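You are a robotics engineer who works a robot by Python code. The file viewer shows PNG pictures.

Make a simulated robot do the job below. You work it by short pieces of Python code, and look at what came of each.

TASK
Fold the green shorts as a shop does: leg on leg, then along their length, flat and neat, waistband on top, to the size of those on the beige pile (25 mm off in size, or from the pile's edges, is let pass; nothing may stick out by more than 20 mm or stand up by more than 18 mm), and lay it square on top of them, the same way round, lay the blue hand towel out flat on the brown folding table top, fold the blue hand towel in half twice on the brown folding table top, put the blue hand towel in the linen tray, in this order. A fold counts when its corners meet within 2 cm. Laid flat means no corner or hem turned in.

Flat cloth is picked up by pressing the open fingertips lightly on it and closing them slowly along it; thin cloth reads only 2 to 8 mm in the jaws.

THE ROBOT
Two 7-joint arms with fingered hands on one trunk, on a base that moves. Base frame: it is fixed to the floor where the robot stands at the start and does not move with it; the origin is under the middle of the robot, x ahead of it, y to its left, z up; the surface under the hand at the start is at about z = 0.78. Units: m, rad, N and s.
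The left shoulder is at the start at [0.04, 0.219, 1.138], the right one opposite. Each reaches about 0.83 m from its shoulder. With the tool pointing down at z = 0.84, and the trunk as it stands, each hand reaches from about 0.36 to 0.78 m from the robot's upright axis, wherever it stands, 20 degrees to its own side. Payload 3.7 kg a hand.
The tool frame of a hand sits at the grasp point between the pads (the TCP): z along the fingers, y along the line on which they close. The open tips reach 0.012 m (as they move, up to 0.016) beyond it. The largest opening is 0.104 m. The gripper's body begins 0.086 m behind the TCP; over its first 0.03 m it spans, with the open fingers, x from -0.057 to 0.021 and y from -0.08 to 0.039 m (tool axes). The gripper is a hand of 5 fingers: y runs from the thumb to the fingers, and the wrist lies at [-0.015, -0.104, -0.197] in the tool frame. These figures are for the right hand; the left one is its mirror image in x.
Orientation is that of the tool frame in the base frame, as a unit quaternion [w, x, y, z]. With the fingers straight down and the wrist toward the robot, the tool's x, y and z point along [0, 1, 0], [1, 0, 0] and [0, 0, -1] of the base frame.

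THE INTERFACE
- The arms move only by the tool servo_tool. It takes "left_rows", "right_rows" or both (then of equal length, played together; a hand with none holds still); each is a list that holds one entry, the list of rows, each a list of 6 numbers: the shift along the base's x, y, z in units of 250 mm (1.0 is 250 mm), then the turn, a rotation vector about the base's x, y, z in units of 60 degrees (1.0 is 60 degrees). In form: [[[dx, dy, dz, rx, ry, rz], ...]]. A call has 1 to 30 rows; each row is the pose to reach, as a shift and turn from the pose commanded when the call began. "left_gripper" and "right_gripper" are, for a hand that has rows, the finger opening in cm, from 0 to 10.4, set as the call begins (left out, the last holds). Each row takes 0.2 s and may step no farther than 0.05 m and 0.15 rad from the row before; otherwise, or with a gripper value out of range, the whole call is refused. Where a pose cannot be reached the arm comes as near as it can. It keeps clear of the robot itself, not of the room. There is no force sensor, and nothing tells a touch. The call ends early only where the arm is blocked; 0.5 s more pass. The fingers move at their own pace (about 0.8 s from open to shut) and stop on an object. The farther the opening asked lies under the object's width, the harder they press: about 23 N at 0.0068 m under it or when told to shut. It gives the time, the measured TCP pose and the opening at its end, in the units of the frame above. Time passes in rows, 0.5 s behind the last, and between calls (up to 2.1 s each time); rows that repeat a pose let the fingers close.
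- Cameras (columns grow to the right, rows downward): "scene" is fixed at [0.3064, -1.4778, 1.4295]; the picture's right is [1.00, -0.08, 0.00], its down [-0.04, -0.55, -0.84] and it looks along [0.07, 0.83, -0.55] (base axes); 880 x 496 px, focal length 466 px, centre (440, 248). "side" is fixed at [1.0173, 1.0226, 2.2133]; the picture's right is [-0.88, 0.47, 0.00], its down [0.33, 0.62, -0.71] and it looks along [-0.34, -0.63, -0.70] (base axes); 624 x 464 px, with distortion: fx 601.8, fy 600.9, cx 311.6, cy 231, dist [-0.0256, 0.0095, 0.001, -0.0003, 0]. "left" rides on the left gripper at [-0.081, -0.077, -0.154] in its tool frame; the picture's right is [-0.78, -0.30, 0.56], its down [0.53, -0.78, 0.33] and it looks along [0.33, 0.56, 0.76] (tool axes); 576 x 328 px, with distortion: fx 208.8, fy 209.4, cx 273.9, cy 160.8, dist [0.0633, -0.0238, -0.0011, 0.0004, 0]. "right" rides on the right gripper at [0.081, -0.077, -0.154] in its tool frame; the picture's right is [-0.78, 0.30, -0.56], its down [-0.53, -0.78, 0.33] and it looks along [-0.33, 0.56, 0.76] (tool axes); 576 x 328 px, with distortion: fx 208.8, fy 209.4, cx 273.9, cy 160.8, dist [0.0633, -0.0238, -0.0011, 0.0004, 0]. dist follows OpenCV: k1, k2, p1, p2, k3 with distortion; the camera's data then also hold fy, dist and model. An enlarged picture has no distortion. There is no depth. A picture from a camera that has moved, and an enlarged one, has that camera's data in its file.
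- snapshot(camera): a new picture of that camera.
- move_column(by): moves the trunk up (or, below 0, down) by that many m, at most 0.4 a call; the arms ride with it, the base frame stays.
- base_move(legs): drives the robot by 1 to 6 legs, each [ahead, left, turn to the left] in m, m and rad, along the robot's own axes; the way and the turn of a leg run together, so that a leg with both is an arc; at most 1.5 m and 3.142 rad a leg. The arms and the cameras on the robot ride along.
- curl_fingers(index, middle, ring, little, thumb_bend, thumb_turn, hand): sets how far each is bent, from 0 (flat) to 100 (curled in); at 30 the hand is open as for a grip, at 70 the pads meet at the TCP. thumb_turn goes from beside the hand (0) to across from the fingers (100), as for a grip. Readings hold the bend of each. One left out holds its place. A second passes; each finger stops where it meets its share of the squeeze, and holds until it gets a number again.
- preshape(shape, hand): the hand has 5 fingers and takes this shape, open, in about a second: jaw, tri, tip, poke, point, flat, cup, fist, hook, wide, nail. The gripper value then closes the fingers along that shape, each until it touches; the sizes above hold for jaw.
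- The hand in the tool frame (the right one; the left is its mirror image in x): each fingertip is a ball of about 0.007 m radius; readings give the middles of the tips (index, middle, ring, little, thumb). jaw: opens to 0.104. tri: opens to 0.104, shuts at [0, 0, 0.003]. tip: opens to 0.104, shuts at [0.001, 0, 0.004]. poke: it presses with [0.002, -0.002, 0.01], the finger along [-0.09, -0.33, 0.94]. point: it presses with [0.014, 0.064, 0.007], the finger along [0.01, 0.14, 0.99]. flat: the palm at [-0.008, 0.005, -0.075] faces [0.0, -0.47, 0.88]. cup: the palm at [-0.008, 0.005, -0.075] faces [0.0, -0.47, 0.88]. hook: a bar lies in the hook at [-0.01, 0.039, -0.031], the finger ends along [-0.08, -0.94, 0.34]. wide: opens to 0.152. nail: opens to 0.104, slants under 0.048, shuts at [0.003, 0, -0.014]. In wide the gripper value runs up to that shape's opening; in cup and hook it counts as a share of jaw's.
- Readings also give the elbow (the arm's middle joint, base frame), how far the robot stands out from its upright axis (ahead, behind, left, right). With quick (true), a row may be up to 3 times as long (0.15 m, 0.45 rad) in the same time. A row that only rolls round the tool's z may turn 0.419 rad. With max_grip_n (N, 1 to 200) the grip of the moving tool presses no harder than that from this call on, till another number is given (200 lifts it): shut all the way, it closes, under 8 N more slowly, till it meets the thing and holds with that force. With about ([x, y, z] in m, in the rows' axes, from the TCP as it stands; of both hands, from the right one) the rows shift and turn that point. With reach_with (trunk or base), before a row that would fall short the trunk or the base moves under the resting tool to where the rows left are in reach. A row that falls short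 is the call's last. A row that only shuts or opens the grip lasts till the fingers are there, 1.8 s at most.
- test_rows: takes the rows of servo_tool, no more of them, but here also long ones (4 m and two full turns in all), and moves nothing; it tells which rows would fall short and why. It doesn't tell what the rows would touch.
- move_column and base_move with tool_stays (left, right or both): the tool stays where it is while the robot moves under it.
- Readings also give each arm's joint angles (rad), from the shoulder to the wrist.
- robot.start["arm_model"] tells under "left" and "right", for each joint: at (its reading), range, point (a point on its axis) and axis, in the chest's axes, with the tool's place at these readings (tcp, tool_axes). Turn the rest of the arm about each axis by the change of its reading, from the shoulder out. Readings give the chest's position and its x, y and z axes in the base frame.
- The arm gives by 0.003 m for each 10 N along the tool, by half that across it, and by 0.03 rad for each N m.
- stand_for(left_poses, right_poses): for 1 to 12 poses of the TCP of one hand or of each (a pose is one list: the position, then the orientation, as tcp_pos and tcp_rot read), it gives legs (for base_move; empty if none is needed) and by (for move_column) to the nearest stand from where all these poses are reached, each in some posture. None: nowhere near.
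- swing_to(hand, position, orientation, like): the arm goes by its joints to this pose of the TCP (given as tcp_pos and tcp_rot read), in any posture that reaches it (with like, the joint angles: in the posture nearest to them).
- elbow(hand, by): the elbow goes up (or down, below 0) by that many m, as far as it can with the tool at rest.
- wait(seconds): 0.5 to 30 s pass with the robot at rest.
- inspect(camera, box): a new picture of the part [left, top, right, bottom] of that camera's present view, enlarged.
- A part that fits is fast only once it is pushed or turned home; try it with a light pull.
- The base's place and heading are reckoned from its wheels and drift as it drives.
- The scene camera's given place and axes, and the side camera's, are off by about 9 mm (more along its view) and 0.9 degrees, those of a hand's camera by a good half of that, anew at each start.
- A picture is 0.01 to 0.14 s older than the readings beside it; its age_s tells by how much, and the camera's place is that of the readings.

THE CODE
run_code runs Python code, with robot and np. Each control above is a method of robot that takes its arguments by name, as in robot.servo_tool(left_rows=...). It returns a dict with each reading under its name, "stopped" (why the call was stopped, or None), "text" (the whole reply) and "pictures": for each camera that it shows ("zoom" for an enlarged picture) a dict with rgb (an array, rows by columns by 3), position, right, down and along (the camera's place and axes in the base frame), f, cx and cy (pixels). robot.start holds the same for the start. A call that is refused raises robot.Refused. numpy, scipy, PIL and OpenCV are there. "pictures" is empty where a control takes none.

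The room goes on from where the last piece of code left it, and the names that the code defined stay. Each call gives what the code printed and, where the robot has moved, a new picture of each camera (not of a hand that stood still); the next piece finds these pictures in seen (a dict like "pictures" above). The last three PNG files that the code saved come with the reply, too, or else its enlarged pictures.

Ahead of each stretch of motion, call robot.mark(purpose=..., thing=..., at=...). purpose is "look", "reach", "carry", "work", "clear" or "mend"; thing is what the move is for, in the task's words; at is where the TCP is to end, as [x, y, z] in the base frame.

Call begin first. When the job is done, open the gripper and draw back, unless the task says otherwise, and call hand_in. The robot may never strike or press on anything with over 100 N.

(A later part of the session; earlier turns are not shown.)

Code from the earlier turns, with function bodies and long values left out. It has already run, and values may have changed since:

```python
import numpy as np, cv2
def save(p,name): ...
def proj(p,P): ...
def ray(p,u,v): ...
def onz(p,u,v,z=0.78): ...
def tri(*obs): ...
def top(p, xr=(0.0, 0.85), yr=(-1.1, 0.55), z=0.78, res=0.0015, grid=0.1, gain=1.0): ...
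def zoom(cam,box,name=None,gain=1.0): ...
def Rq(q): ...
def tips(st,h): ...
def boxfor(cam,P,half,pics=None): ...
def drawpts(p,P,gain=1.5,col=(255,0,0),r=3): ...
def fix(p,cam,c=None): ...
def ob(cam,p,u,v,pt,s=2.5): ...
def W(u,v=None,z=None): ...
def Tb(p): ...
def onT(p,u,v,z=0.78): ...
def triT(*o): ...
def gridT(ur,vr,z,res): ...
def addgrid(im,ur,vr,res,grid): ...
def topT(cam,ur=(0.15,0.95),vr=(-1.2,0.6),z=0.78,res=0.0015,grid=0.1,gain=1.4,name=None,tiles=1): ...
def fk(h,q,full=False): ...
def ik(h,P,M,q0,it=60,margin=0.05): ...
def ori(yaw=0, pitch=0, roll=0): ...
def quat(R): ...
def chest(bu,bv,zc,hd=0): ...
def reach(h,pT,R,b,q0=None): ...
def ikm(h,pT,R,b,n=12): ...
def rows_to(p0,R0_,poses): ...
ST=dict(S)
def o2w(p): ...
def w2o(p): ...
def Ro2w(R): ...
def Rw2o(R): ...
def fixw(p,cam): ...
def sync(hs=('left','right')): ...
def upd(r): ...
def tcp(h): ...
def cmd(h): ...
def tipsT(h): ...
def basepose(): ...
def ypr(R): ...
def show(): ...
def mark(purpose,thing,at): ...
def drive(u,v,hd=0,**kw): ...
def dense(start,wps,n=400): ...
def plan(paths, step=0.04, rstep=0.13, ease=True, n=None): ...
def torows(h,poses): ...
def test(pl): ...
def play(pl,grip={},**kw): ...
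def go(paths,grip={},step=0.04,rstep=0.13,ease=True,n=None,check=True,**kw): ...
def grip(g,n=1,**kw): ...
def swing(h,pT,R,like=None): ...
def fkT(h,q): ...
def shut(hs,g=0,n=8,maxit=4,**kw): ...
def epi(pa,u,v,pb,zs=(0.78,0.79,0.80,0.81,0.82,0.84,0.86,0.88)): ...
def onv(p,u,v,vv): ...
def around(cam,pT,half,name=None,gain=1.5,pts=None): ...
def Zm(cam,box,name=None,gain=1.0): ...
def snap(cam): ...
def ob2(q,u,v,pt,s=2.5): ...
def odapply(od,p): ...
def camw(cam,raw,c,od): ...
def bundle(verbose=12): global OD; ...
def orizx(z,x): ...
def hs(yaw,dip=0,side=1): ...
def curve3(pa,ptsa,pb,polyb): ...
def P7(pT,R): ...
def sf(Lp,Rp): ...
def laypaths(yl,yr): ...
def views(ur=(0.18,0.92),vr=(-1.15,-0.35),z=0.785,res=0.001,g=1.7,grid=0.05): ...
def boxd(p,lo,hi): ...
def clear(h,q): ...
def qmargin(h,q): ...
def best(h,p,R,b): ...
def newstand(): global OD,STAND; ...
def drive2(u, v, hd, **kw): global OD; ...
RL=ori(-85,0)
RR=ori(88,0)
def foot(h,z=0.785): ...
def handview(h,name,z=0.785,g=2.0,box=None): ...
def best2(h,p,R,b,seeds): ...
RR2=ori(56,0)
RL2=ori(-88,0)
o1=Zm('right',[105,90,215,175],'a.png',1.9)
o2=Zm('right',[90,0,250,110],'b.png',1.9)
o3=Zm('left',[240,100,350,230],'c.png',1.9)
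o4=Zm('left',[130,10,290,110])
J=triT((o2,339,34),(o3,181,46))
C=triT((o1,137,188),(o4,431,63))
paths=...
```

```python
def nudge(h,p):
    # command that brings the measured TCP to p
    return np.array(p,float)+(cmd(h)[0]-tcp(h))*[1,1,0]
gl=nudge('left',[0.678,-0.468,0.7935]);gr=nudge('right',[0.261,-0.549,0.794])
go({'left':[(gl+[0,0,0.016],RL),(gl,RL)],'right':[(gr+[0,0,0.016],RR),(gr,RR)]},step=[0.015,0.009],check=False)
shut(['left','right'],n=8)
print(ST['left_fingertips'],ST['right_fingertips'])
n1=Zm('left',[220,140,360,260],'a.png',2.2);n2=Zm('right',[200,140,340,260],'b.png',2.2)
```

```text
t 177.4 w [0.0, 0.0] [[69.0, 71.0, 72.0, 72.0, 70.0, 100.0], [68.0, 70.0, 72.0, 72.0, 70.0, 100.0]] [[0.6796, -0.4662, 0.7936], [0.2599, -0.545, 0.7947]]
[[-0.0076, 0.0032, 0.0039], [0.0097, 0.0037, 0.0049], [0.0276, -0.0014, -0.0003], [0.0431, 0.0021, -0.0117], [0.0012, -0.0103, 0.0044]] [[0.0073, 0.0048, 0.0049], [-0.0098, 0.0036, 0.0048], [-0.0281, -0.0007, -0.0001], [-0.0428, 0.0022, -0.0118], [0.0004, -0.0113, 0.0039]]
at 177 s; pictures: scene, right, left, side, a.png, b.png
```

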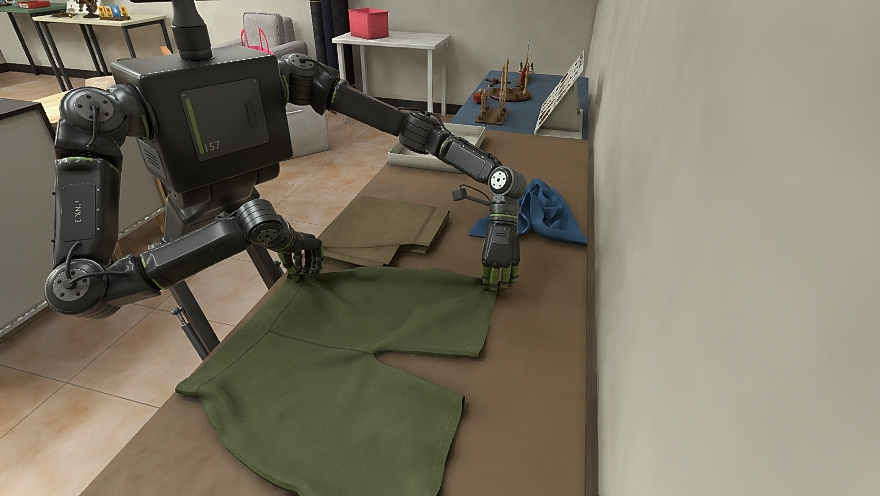

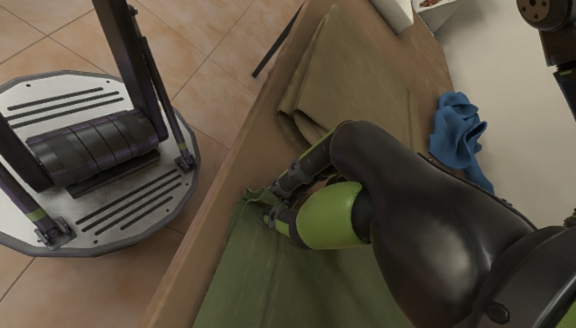

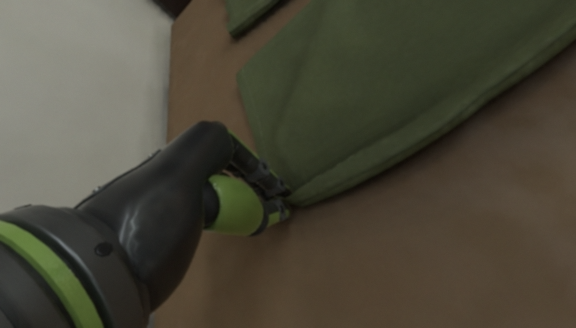

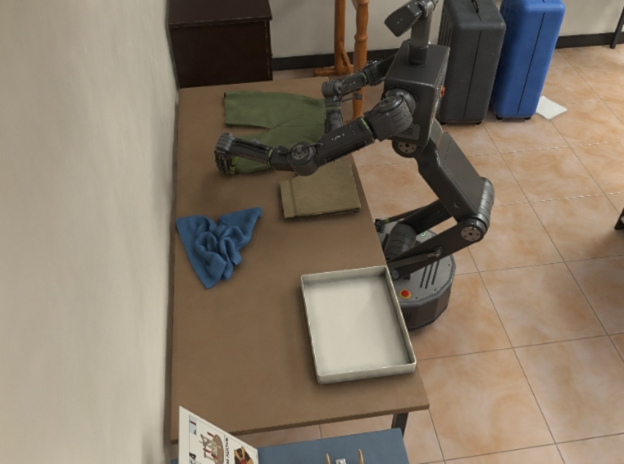

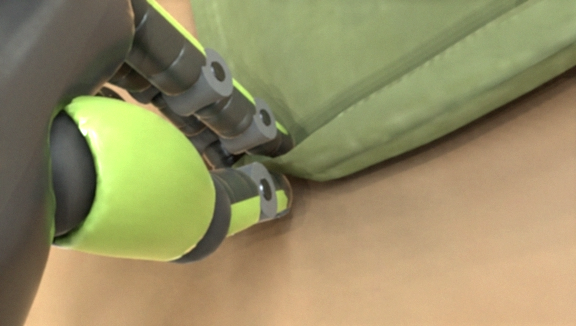

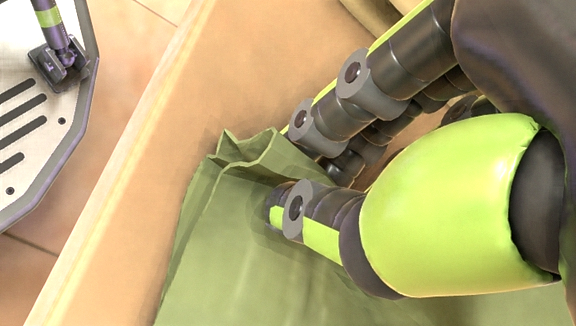

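```python
mark('work','green shorts',[0.668,-1.02,0.803])
paths={'left':[([0.679,-0.495,0.845],RL),([0.677,-0.60,0.95],ori(-74,10)),([0.674,-0.765,1.015],ori(-62,22))],
       'right':[([0.260,-0.563,0.83],RR),([0.260,-0.635,0.90],RR),([0.260,-0.755,0.935],ori(80,0))]}
go(paths,step=[0.025,0.035,0.035]);show()
b=(0.05,-0.715,1.137,-45)
for h,p,R in (('left',*cmd('left')),('right',*cmd('right')),('left',[0.668,-1.025,0.80],RL),('right',[0.26,-0.9,0.80],RR)):
    q,e=reach(h,p,R,b,ST[h+'_joint angles']);print(h,q.round(2),round(e,4),round(clear(h,q),3))
Zm('scene',[140,160,560,496],'c.png',1.8);
```

```text
14 rows; ['every row is in reach']
t 181.4 base [ 7.0000e-03 -4.1100e-01 -2.7352e+01] chest z 1.1367
left [ 0.6731 -0.7678  1.0159] [-62.  22.  -0.] w 0.0 q [ 1.48  0.07 -1.12  0.63  1.28 -0.72 -0.15] elb [ 0.42 -0.38  1.12]
right [ 0.2594 -0.7553  0.9322] [79.8  0.  -0.1] w 0.0 q [ 0.93  0.91 -0.74  1.9  -1.29  1.62  2.17] elb [-0.01 -0.92  1.03]
left [ 1.13  1.66 -1.09  1.96  1.61 -0.57  0.02] 0.0002 0.258
right [ 1.08  0.02 -1.23  2.12 -1.71  1.45  2.92] 0.0 -0.005
left [ 1.15  0.52 -1.15  0.87  1.47 -0.91 -0.52] 0.0001 0.237
right [ 0.81  0.38 -1.16  1.89 -1.68  1.48  2.14] 0.0 0.113
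at 182 s; pictures: scene, right, left, side, c.png
```

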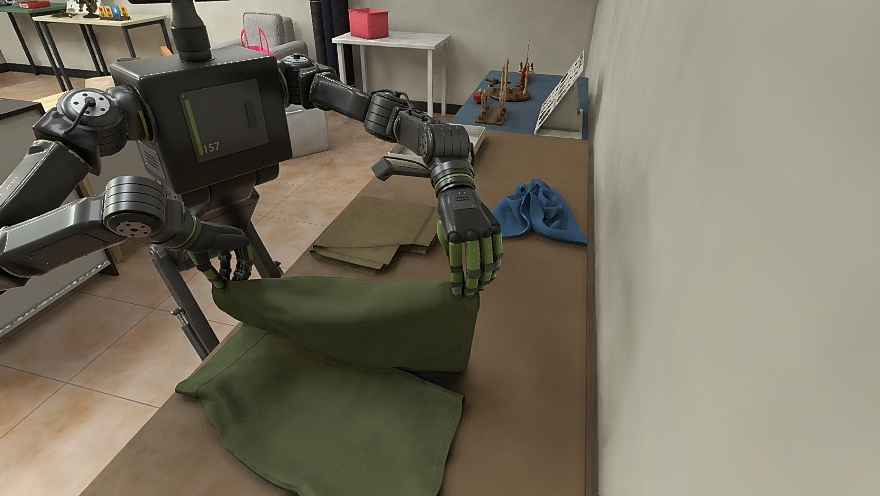

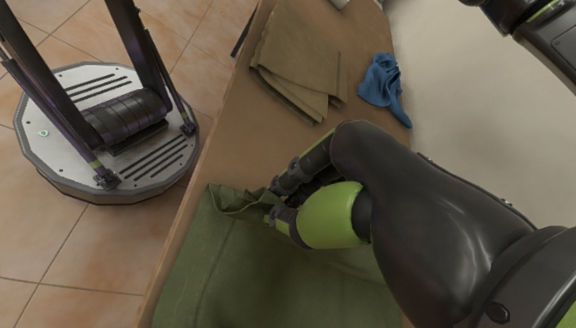

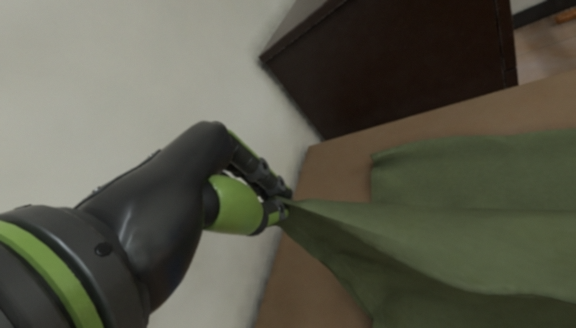

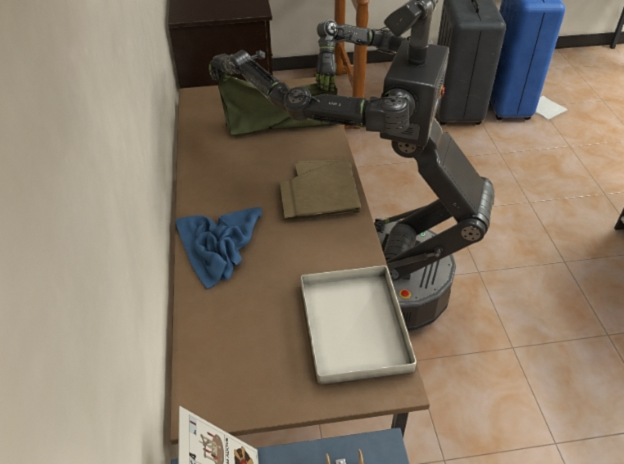

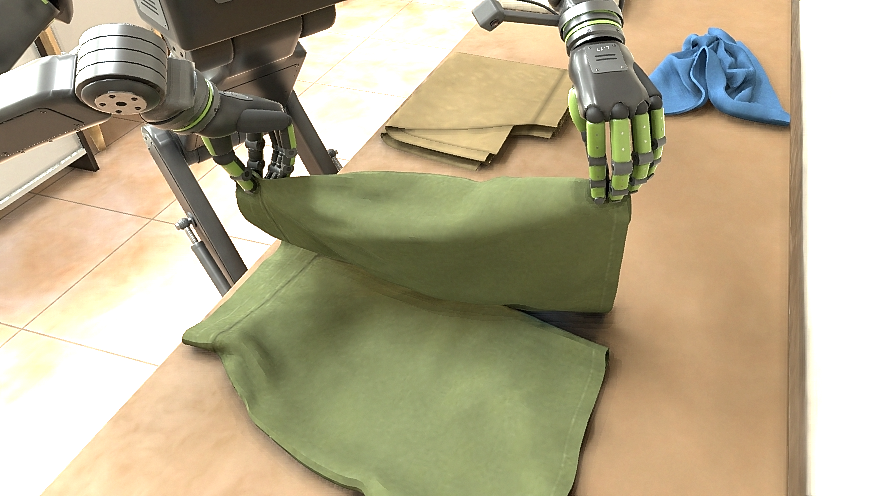

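```python
b=(0.04,-0.68,1.137,-47)
for h,p,R in (('left',*cmd('left')),('right',*cmd('right')),('left',[0.668,-1.025,0.80],RL)):
    q,e=reach(h,p,R,b,ST[h+'_joint angles']);print(h,q.round(2),round(e,4),round(clear(h,q),3))
r=drive2(0.04,-0.68,-47,tool_stays='both');show()
TLw=tipsT('left');TRw=tipsT('right')
d1=around('scene',TLw,73,'a.png',pts=TLw);d3=around('scene',TRw,73,'b.png',pts=TRw)
print(proj(d1,W(TLw)).round(),proj(d3,W(TRw)).round())
d2=around('side',(TLw+TRw)/2,70,'c.png',pts=np.vstack([TLw,TRw]));print(proj(d2,W(np.vstack([TLw,TRw]))).round())
```

```text
left [ 1.15  1.6  -1.09  1.92  1.5  -0.6   0.11] 0.0001 0.269
right [ 1.09  0.07 -1.19  2.06 -1.64  1.47  2.79] 0.0 0.027
left [ 1.19  0.42 -1.12  0.65  1.5  -0.91 -0.63] 0.0001 0.227
t 187.9 base [  0.047  -0.689 -46.718] chest z 1.1362
left [ 0.6812 -0.7688  1.0145] [-61.8  22.1  -0.1] w 0.0 q [ 1.13  1.61 -1.06  1.93  1.5  -0.6   0.12] elb [ 0.47 -0.36  1.14]
right [ 0.2677 -0.7593  0.934 ] [80.  -0.   0.1] w 0.0 q [ 1.07  0.06 -1.18  2.07 -1.66  1.48  2.8 ] elb [ 0.11 -1.07  0.99]
[[353. 285.]
 [425. 280.]
 [490. 242.]
 [555. 191.]
 [379. 265.]] [[398. 230.]
 [451. 254.]
 [473. 261.]
 [510. 237.]
 [375. 263.]]
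[[ 99. 203.]
 [ 81. 210.]
 [ 67. 217.]
 [ 50. 211.]
 [ 96. 216.]
 [567. 259.]
 [544. 259.]
 [529. 251.]
 [512. 241.]
 [560. 249.]]
at 188 s; pictures: scene, right, left, side, a.png, b.png, c.png
```

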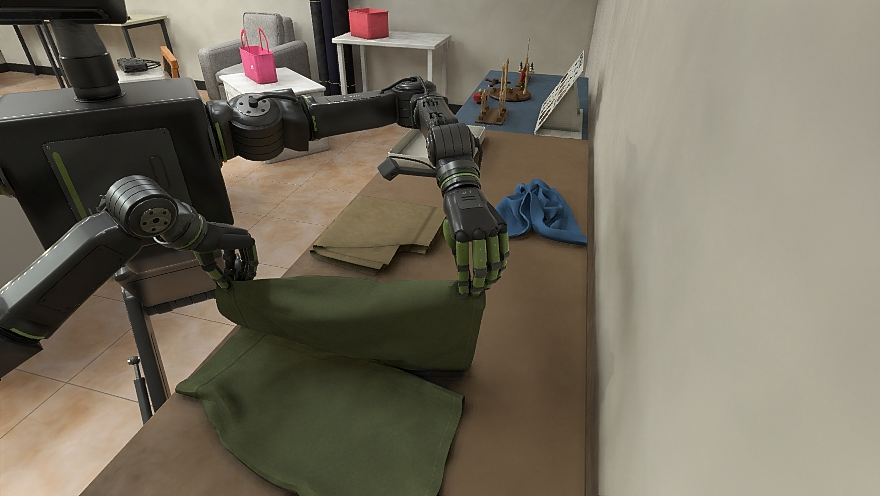

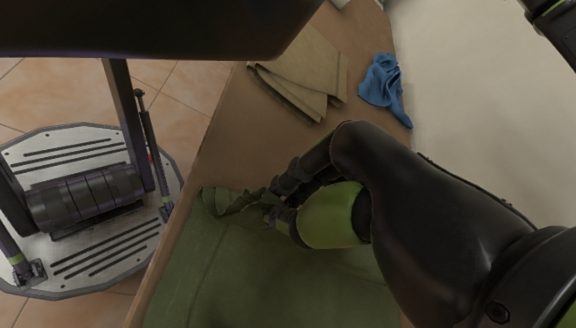

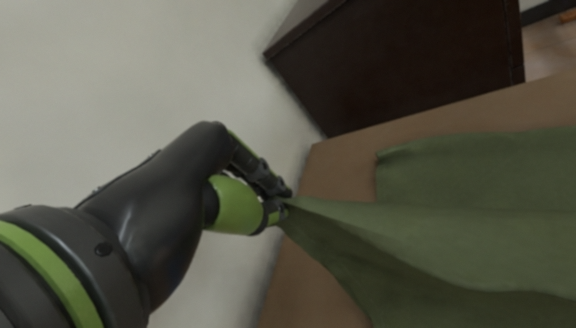

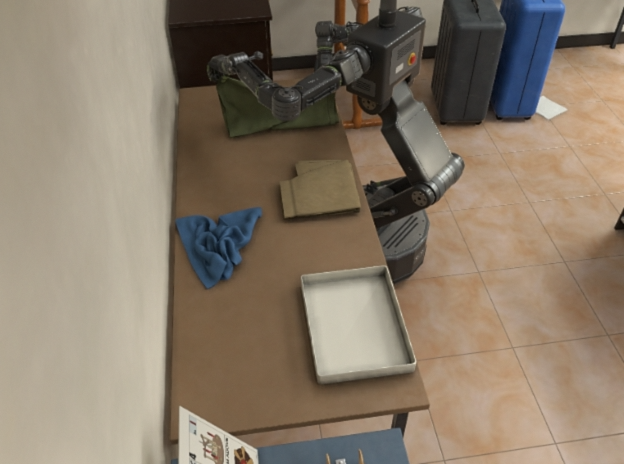

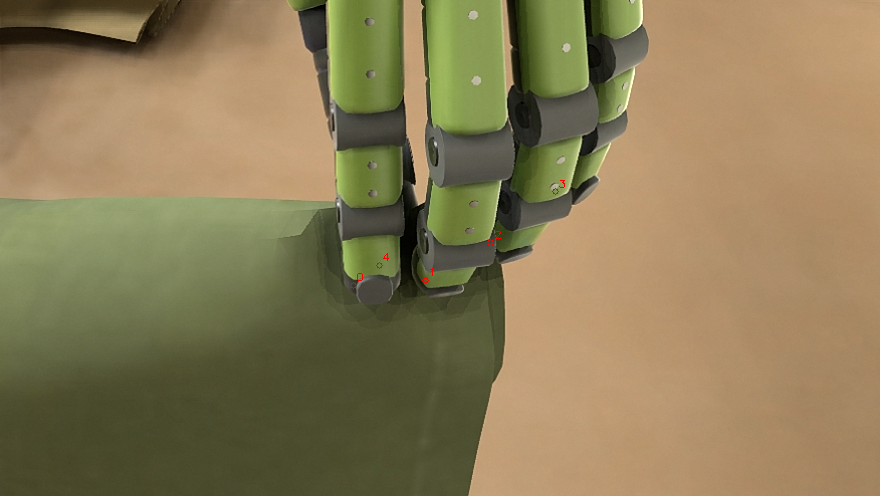

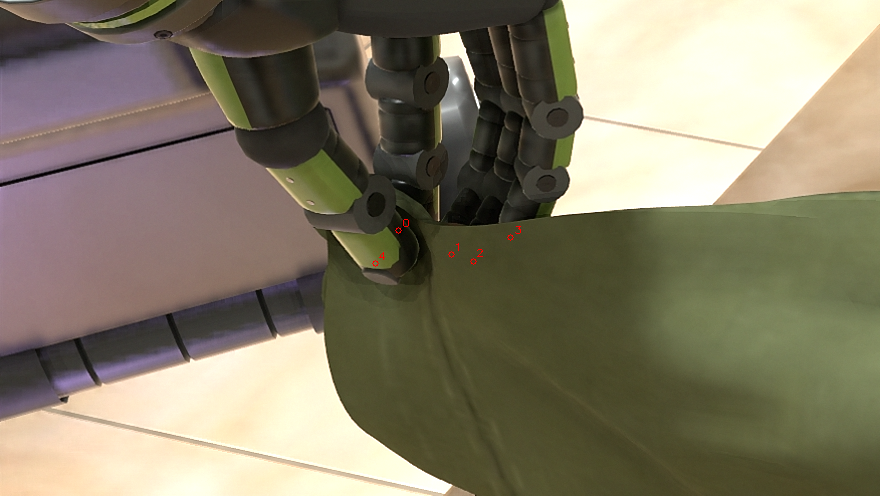

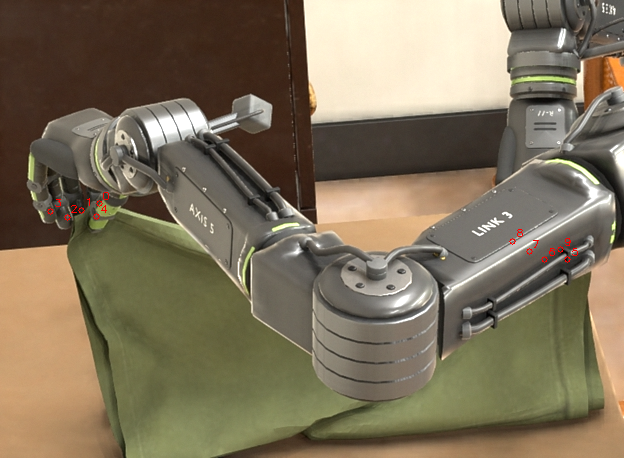

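```python
TLo=tips(ST,'left');TRo=tips(ST,'right')
ob2(d1,371,275,TLo[0],6);ob2(d1,442,270,TLo[1],6);ob2(d1,512,235,TLo[2],6);ob2(d3,390,255,TRo[4],6);ob2(d2,48,212,TLo[3],3)
bundle(5)
paths={'left':[([0.672,-0.90,0.935],ori(-72,14)),([0.668,-1.0,0.835],ori(-80,6))],
       'right':[([0.259,-0.835,0.885],ori(85,0)),([0.257,-0.883,0.828],RR)]}
go(paths,step=[0.035,0.028]);show()
views(z=0.79)
n1=Zm('left',[200,100,420,328],'c.png',2.0)
```

```text
rms 0.54 OD [0.0033 0.0155 0.0051] base [  0.0496  -0.6853 -46.6551]
  scene tip [-0.   0.2]
  scene tip [0.1 0.1]
  scene tip [-0.7 -0.2]
  scene tip [0.3 0.3]
  side tip [-0.4  0.4]
12 rows; ['every row is in reach']
t 191.7 base [  0.05   -0.685 -46.655] chest z 1.1353
left [ 0.6666 -1.0009  0.8346] [-80.1   6.    0.2] w 0.0 q [ 1.16  0.69 -1.2   1.15  1.41 -0.8  -0.25] elb [ 0.54 -0.61  1.04]
right [ 0.2568 -0.8831  0.8271] [87.6 -0.   0. ] w 0.0 q [ 0.91  0.4  -1.18  1.92 -1.58  1.48  2.17] elb [ 0.01 -1.11  0.96]
at 192 s; pictures: scene, right, left, side, a.png, b.png, c.png
```

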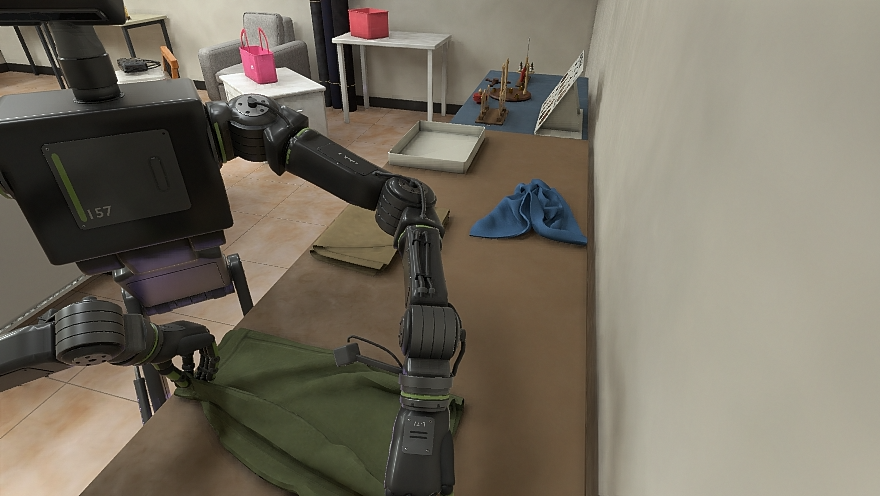

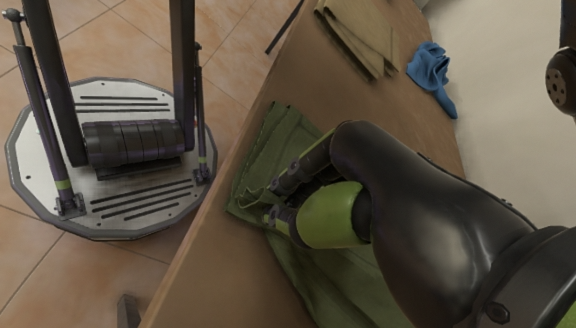

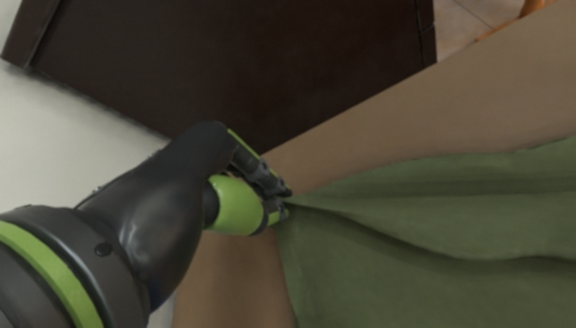

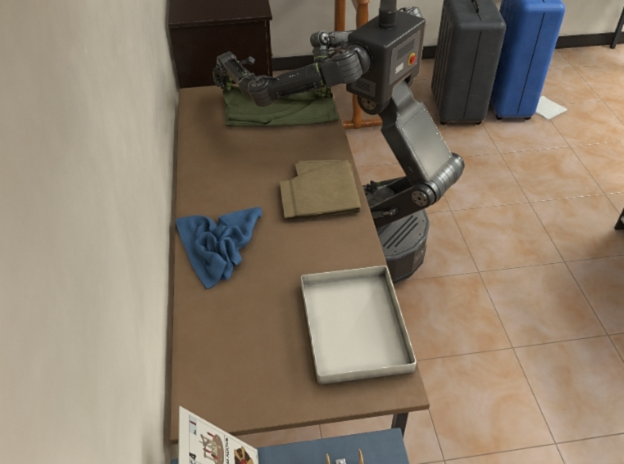

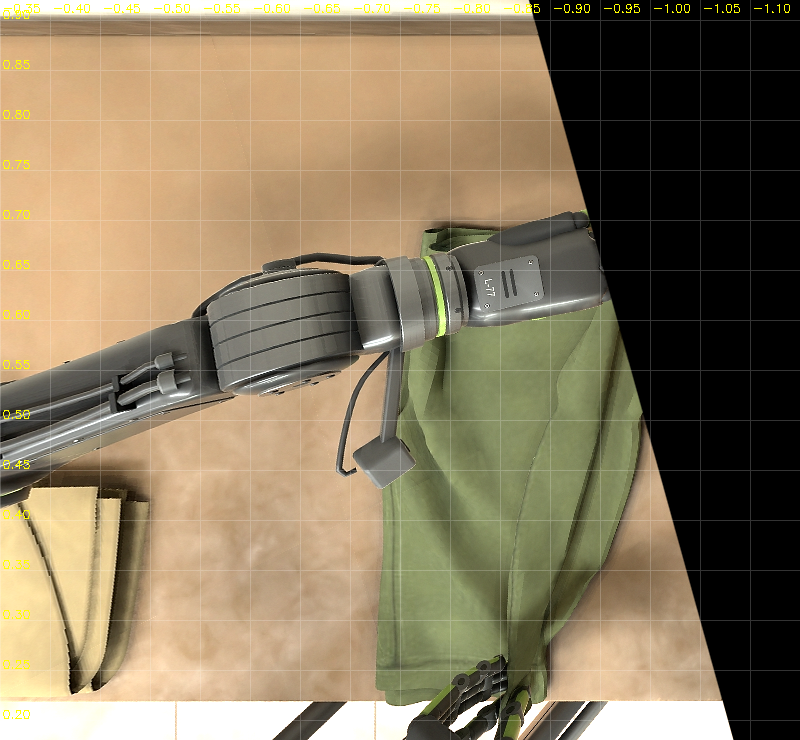

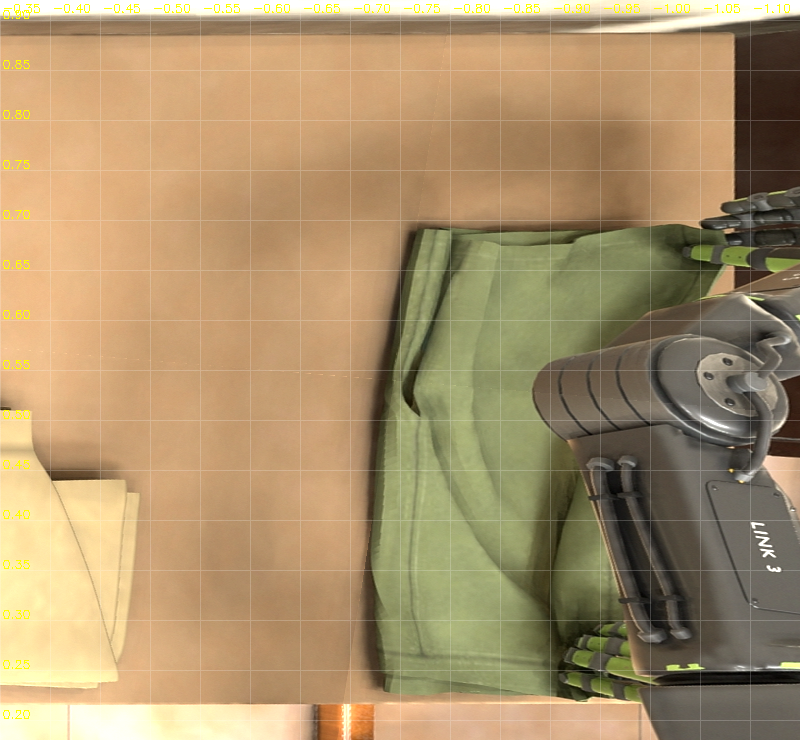

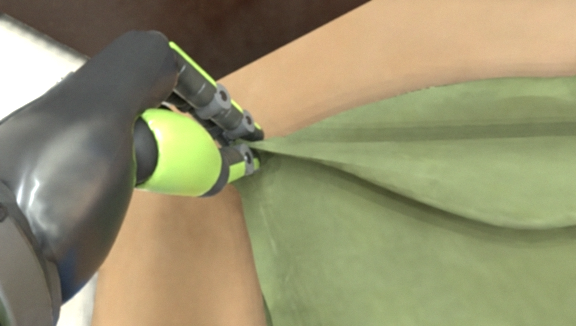

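```python
u1=Zm('scene',[165,310,345,430],'a.png',2.0);u2=Zm('side',[215,80,345,135],'b.png',1.8);u3=Zm('right',[205,85,365,255],'c.png',2.2)
```

```text
at 192 s; pictures: a.png, b.png, c.png
```

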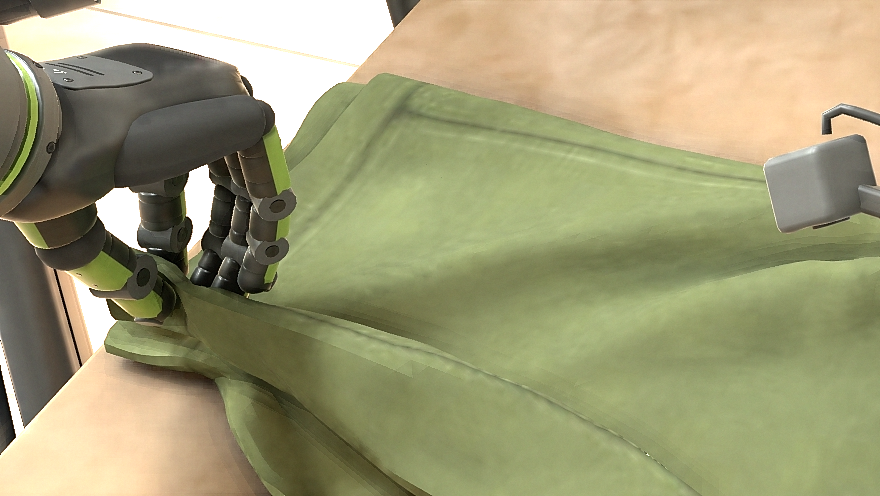

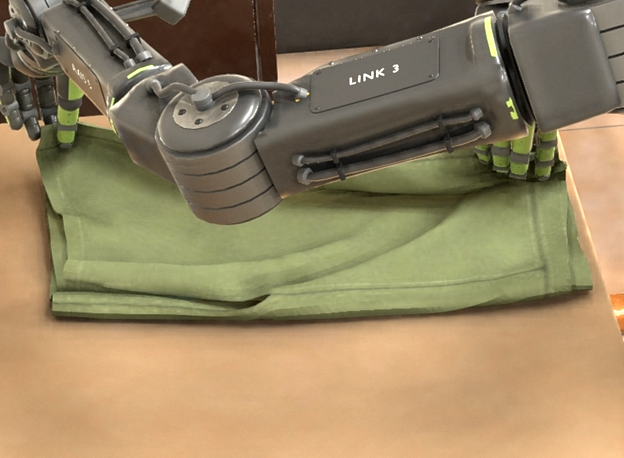

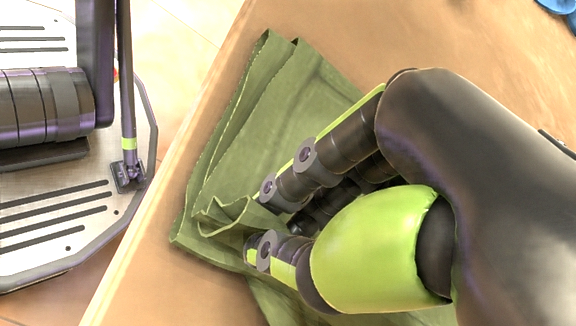

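```python
print('outer junction',triT((u1,403,110),(u2,543,268),(u3,318,78)))
print('outer rim at fold',triT((u1,380,74),(u2,572,287),(u3,298,38)))
print('inner rim at fold',triT((u1,337,84),(u2,592,285),(u3,268,29)))
print('bottom waist corner',triT((u1,105,350),(u3,170,243)))
print('top inner hem',[onT(u2,64,283,z).round(3) for z in(0.79,0.80)],'bottom inner hem',[onT(u2,53,313,z).round(3) for z in(0.782,)],onT(u2,53,295,0.795).round(3))
print('seam mid flap',onT(u1,540,392,0.83).round(3),onT(u1,540,392,0.82).round(3))
for p in (-15,-25,-35,-45):
    q,e=reach('left',[0.672,-1.005,0.815],ori(-85,p),(0.05,-0.685,1.136,-46.7),ST['left_joint angles']);print(p,q.round(2),round(e,4))
for p in (20,35,45):
    q,e=reach('right',[0.257,-0.865,0.815],ori(88,p),(0.05,-0.685,1.136,-46.7),ST['right_joint angles']);print(p,q.round(2),round(e,4))
```

```text
outer junction (array([ 0.27  , -0.7579,  0.8023]), [0.0032, 0.0026, 0.0043])
outer rim at fold (array([ 0.2464, -0.7355,  0.7983]), [0.0061, 0.0044, 0.0047])
inner rim at fold (array([ 0.2267, -0.742 ,  0.7933]), [0.0058, 0.0041, 0.0032])
bottom waist corner (array([ 0.2263, -0.9002,  0.7946]), [0.0018, 0.0018])
top inner hem [array([ 0.68 , -0.814,  0.79 ]), array([ 0.679, -0.799,  0.8  ])] bottom inner hem [array([ 0.691, -0.782,  0.782])] [ 0.689 -0.79   0.795]
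seam mid flap [ 0.425 -0.893  0.83 ] [ 0.419 -0.886  0.82 ]
-15 [ 1.33  0.31 -1.29  0.47  1.49 -1.14 -0.58] 0.0002
-25 [ 1.4   0.11 -1.33  0.13  1.46 -1.23 -0.68] 0.015
-35 [ 1.4   0.1  -1.41  0.2   1.4  -1.33 -0.58] 0.0537
-45 [ 1.4   0.08 -1.46  0.21  1.35 -1.43 -0.54] 0.1317
20 [ 0.76  0.42 -1.1   1.75 -1.33  1.41  1.88] 0.0
35 [ 0.68  0.41 -1.04  1.58 -1.11  1.46  1.67] 0.0002
45 [ 0.64  0.38 -1.01  1.46 -0.98  1.52  1.56] 0.0
at 192 s; pictures: none, as the robot has not moved
```

```python
b=(0.035,-0.80,1.136,-50)
for h,p,R in (('left',[0.675,-0.90,0.94],ori(-85,-10)),('right',[0.258,-0.80,0.895],ori(88,45)),('left',[0.67,-0.997,0.808],ori(-85,-42)),('left',[0.67,-1.04,0.83],ori(-85,-42)),('right',[0.255,-0.872,0.81],ori(88,45))):
    q,e=reach(h,p,R,b,ST[h+'_joint angles']);print(h,q.round(2),round(e,4),round(clear(h,q),3))
paths={'left':[([0.675,-0.90,0.94],ori(-85,-12))],'right':[([0.258,-0.80,0.895],ori(88,45))]}
pl=plan(paths,step=0.025);test(pl)
```

```text
left [ 1.28  1.25 -1.14  1.48  1.65 -1.29 -0.42] 0.0001 0.32
right [ 0.58  0.08 -1.13  1.79 -1.27  1.22  2.  ] 0.0 0.051
left [ 1.34  0.48 -1.45  0.57  1.4  -1.49 -0.51] 0.0001 0.241
left [ 1.42  0.21 -1.45  0.13  1.4  -1.49 -0.69] 0.0071 0.217
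right [ 0.56  0.19 -1.11  1.54 -1.14  1.35  1.66] 0.0002 0.111
8 rows; ['every row is in reach']
at 192 s; pictures: scene, side
```

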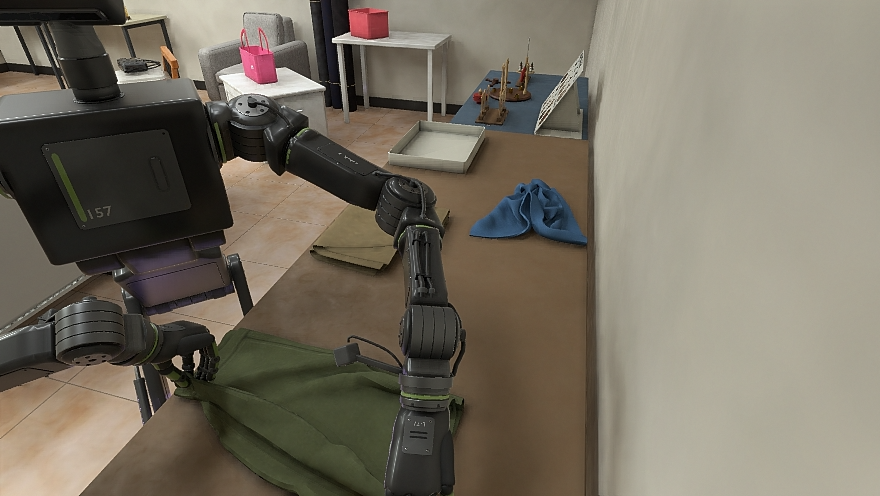

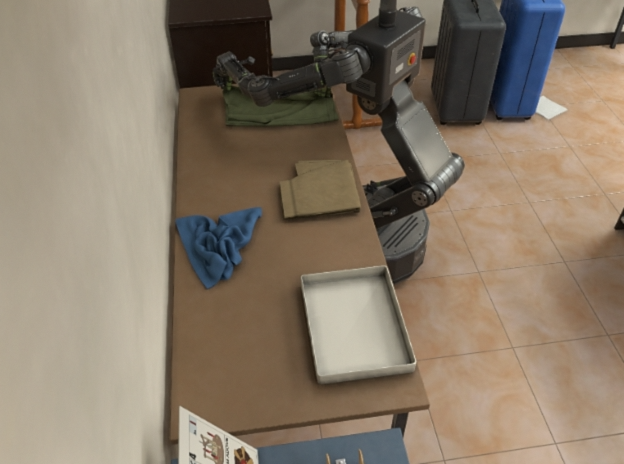

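```python
rr=snap('right');print('leg foot',[onT(rr,u,v,0.0).round(3) for u,v in((120,296),(135,296))])
print('base rim',[np.linalg.norm(onT(rr,u,v,0.2)[:2]-np.array(basepose()[:2])).round(3) for u,v in((5,150),(100,78),(105,230))])
mark('mend','green shorts',[0.258,-0.80,0.895])
play(pl);show()
Zm('scene',[140,160,560,496],'c.png',1.8);
```

```text
leg foot [array([ 0.249, -1.064,  0.   ]), array([ 0.291, -1.054,  0.   ])]
base rim [np.float64(0.268), np.float64(0.281), np.float64(0.236)]
t 194.1 base [  0.05   -0.685 -46.655] chest z 1.1325
left [ 0.6749 -0.9032  0.941 ] [-84.9 -12.   -0.2] w 0.0 q [ 1.43  0.81 -1.23  1.21  1.52 -1.34 -0.3 ] elb [ 0.55 -0.58  1.11]
right [ 0.2579 -0.8016  0.8946] [87.8 44.8 -0. ] w 0.0 q [ 0.63  0.35 -0.96  1.79 -1.05  1.37  1.89] elb [-0.02 -1.07  0.9 ]
at 194 s; pictures: scene, right, left, side, c.png
```

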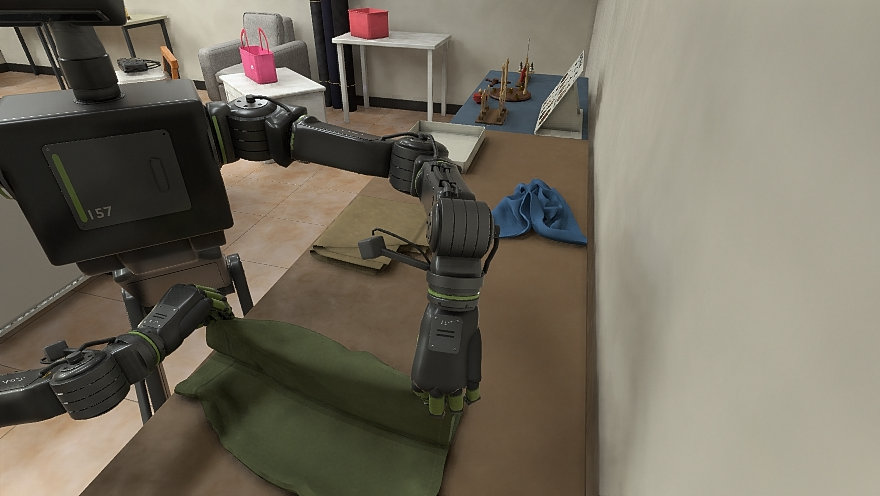

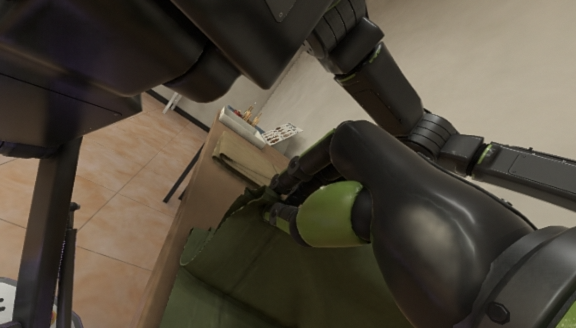

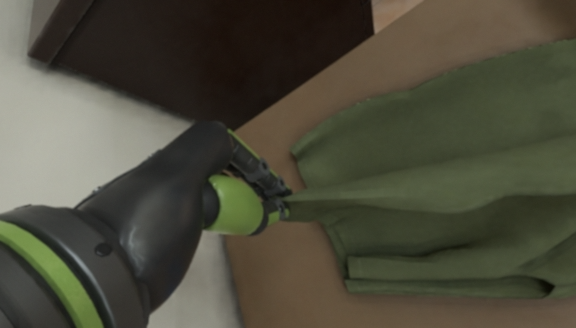

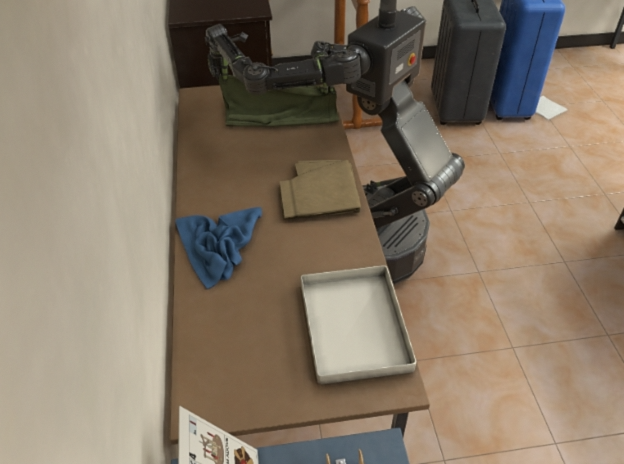

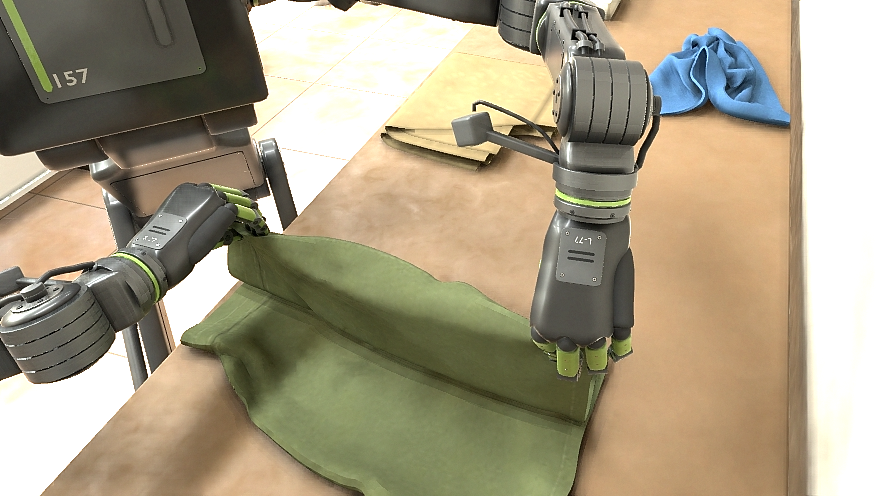

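```python
mark('work','green shorts',[0.672,-0.985,0.812])
paths={'left':[([0.678,-0.81,1.01],ori(-85,-6)),([0.682,-0.725,1.03],ori(-85,0))],'right':[([0.259,-0.745,0.94],ori(88,42)),([0.261,-0.69,0.948],ori(88,38))]}
go(paths,step=0.028);show()
topT('side',ur=(0.18,0.80),vr=(-1.1,-0.55),z=0.785,res=0.0008,grid=0.05,name='a.png',gain=1.7)
Zm('scene',[140,160,560,496],'c.png',1.8);Zm('right',[130,130,400,328],'b.png',2.2);
```

```text
9 rows; ['every row is in reach']
t 196.9 base [  0.05   -0.685 -46.655] chest z 1.1355
left [ 0.6838 -0.7295  1.0303] [-84.8   0.1   0.2] w 0.0 q [ 1.37  1.38 -1.02  1.57  1.83 -1.34 -0.48] elb [ 0.51 -0.41  1.13]
right [ 0.2598 -0.6928  0.9457] [88.3 38.3 -0.3] w 0.0 q [ 0.74  0.16 -1.13  2.01 -1.32  1.14  2.29] elb [ 0.05 -1.05  0.91]
at 198 s; pictures: scene, right, left, side, a.png, c.png, b.png
```

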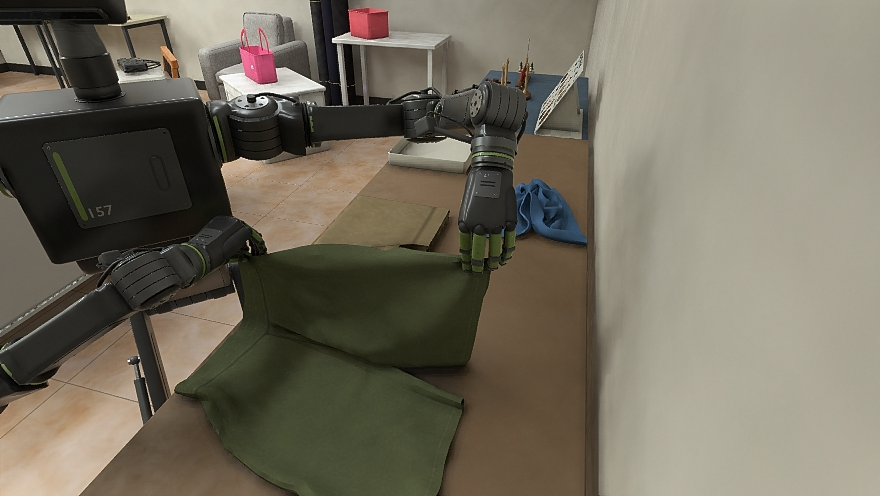

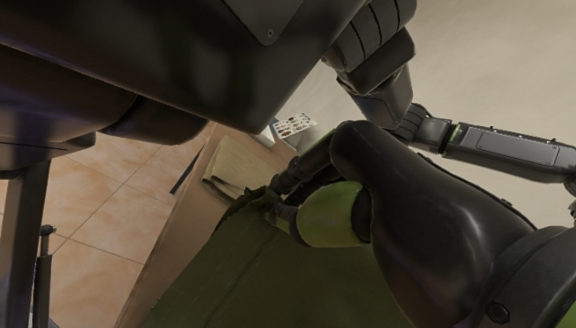

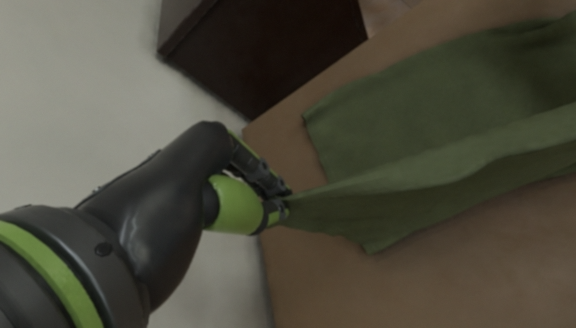

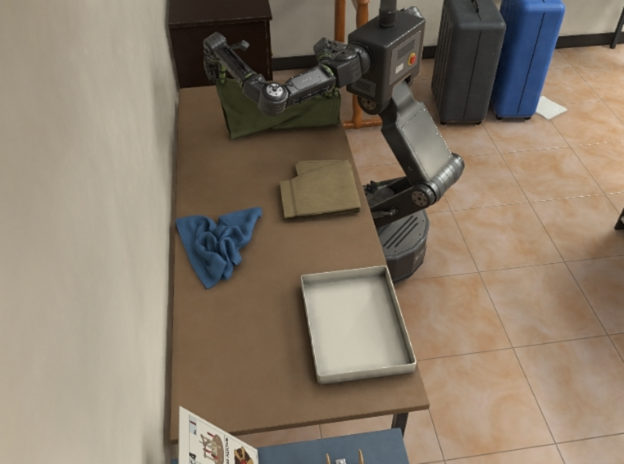

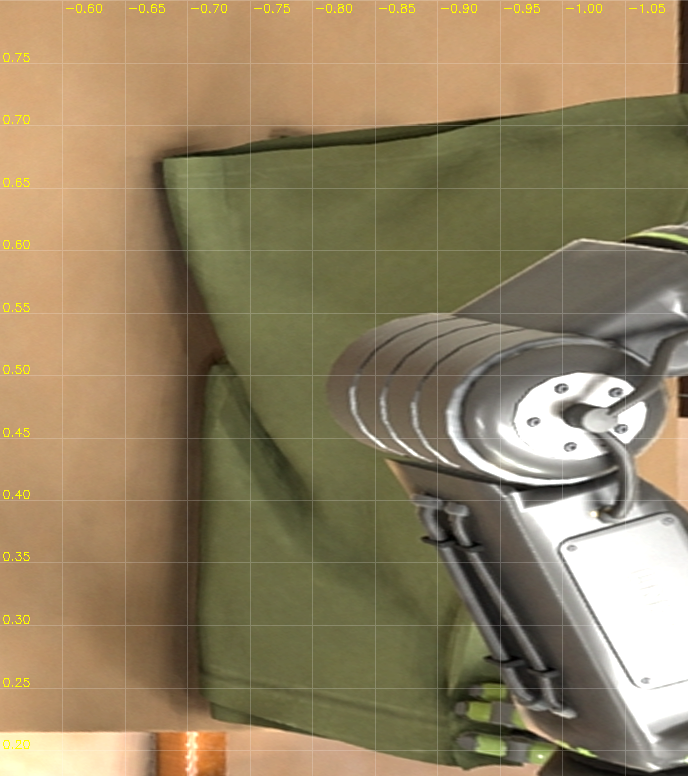

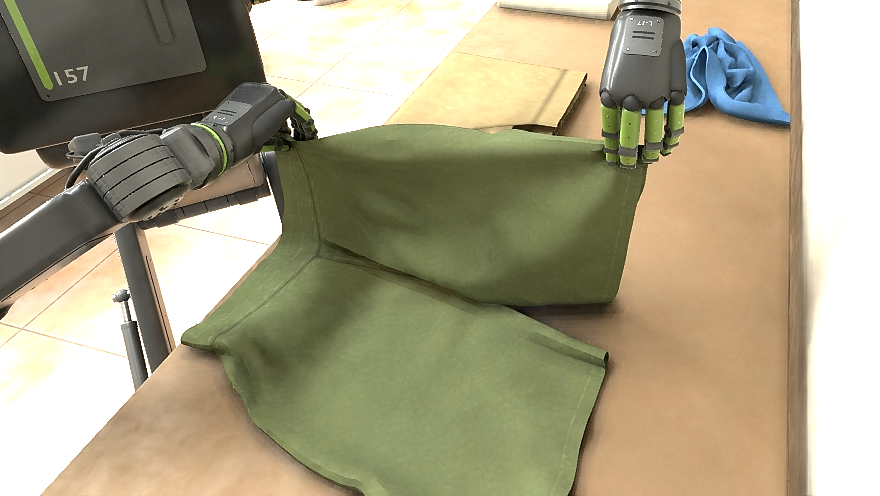

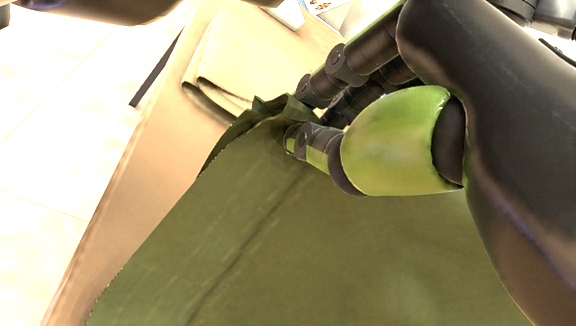

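```python
paths={'left':[([0.682,-0.765,1.053],ori(-85,-2)),([0.679,-0.855,1.008],ori(-85,-10)),([0.676,-0.935,0.905],ori(-85,-17)),([0.675,-0.98,0.822],ori(-85,-21))],
       'right':[([0.260,-0.735,0.949],ori(88,42)),([0.259,-0.79,0.92],ori(88,46)),([0.257,-0.838,0.865],ori(88,48)),([0.256,-0.86,0.82],ori(88,48))]}
go(paths,step=[0.022,0.028,0.03,0.025]);show()
topT('side',ur=(0.18,0.80),vr=(-1.1,-0.55),z=0.795,res=0.0008,grid=0.05,name='a.png',gain=1.7)
Zm('scene',[140,260,520,496],'c.png',1.8);Zm('left',[200,100,576,328],'b.png',2.0);
```

```text
16 rows; ['every row is in reach']
t 201.8 base [  0.05   -0.685 -46.655] chest z 1.1322
left [ 0.6762 -0.9864  0.8236] [-85.1 -20.9   0.1] w 0.0 q [ 1.36  0.32 -1.27  0.49  1.41 -1.26 -0.55] elb [ 0.51 -0.73  1.08]
right [ 0.2529 -0.8615  0.8172] [87.8 48.1  0.2] w 0.0 q [ 0.58  0.37 -0.93  1.48 -0.99  1.56  1.58] elb [-0.03 -1.06  0.89]
at 202 s; pictures: scene, right, left, side, a.png, c.png, b.png
```

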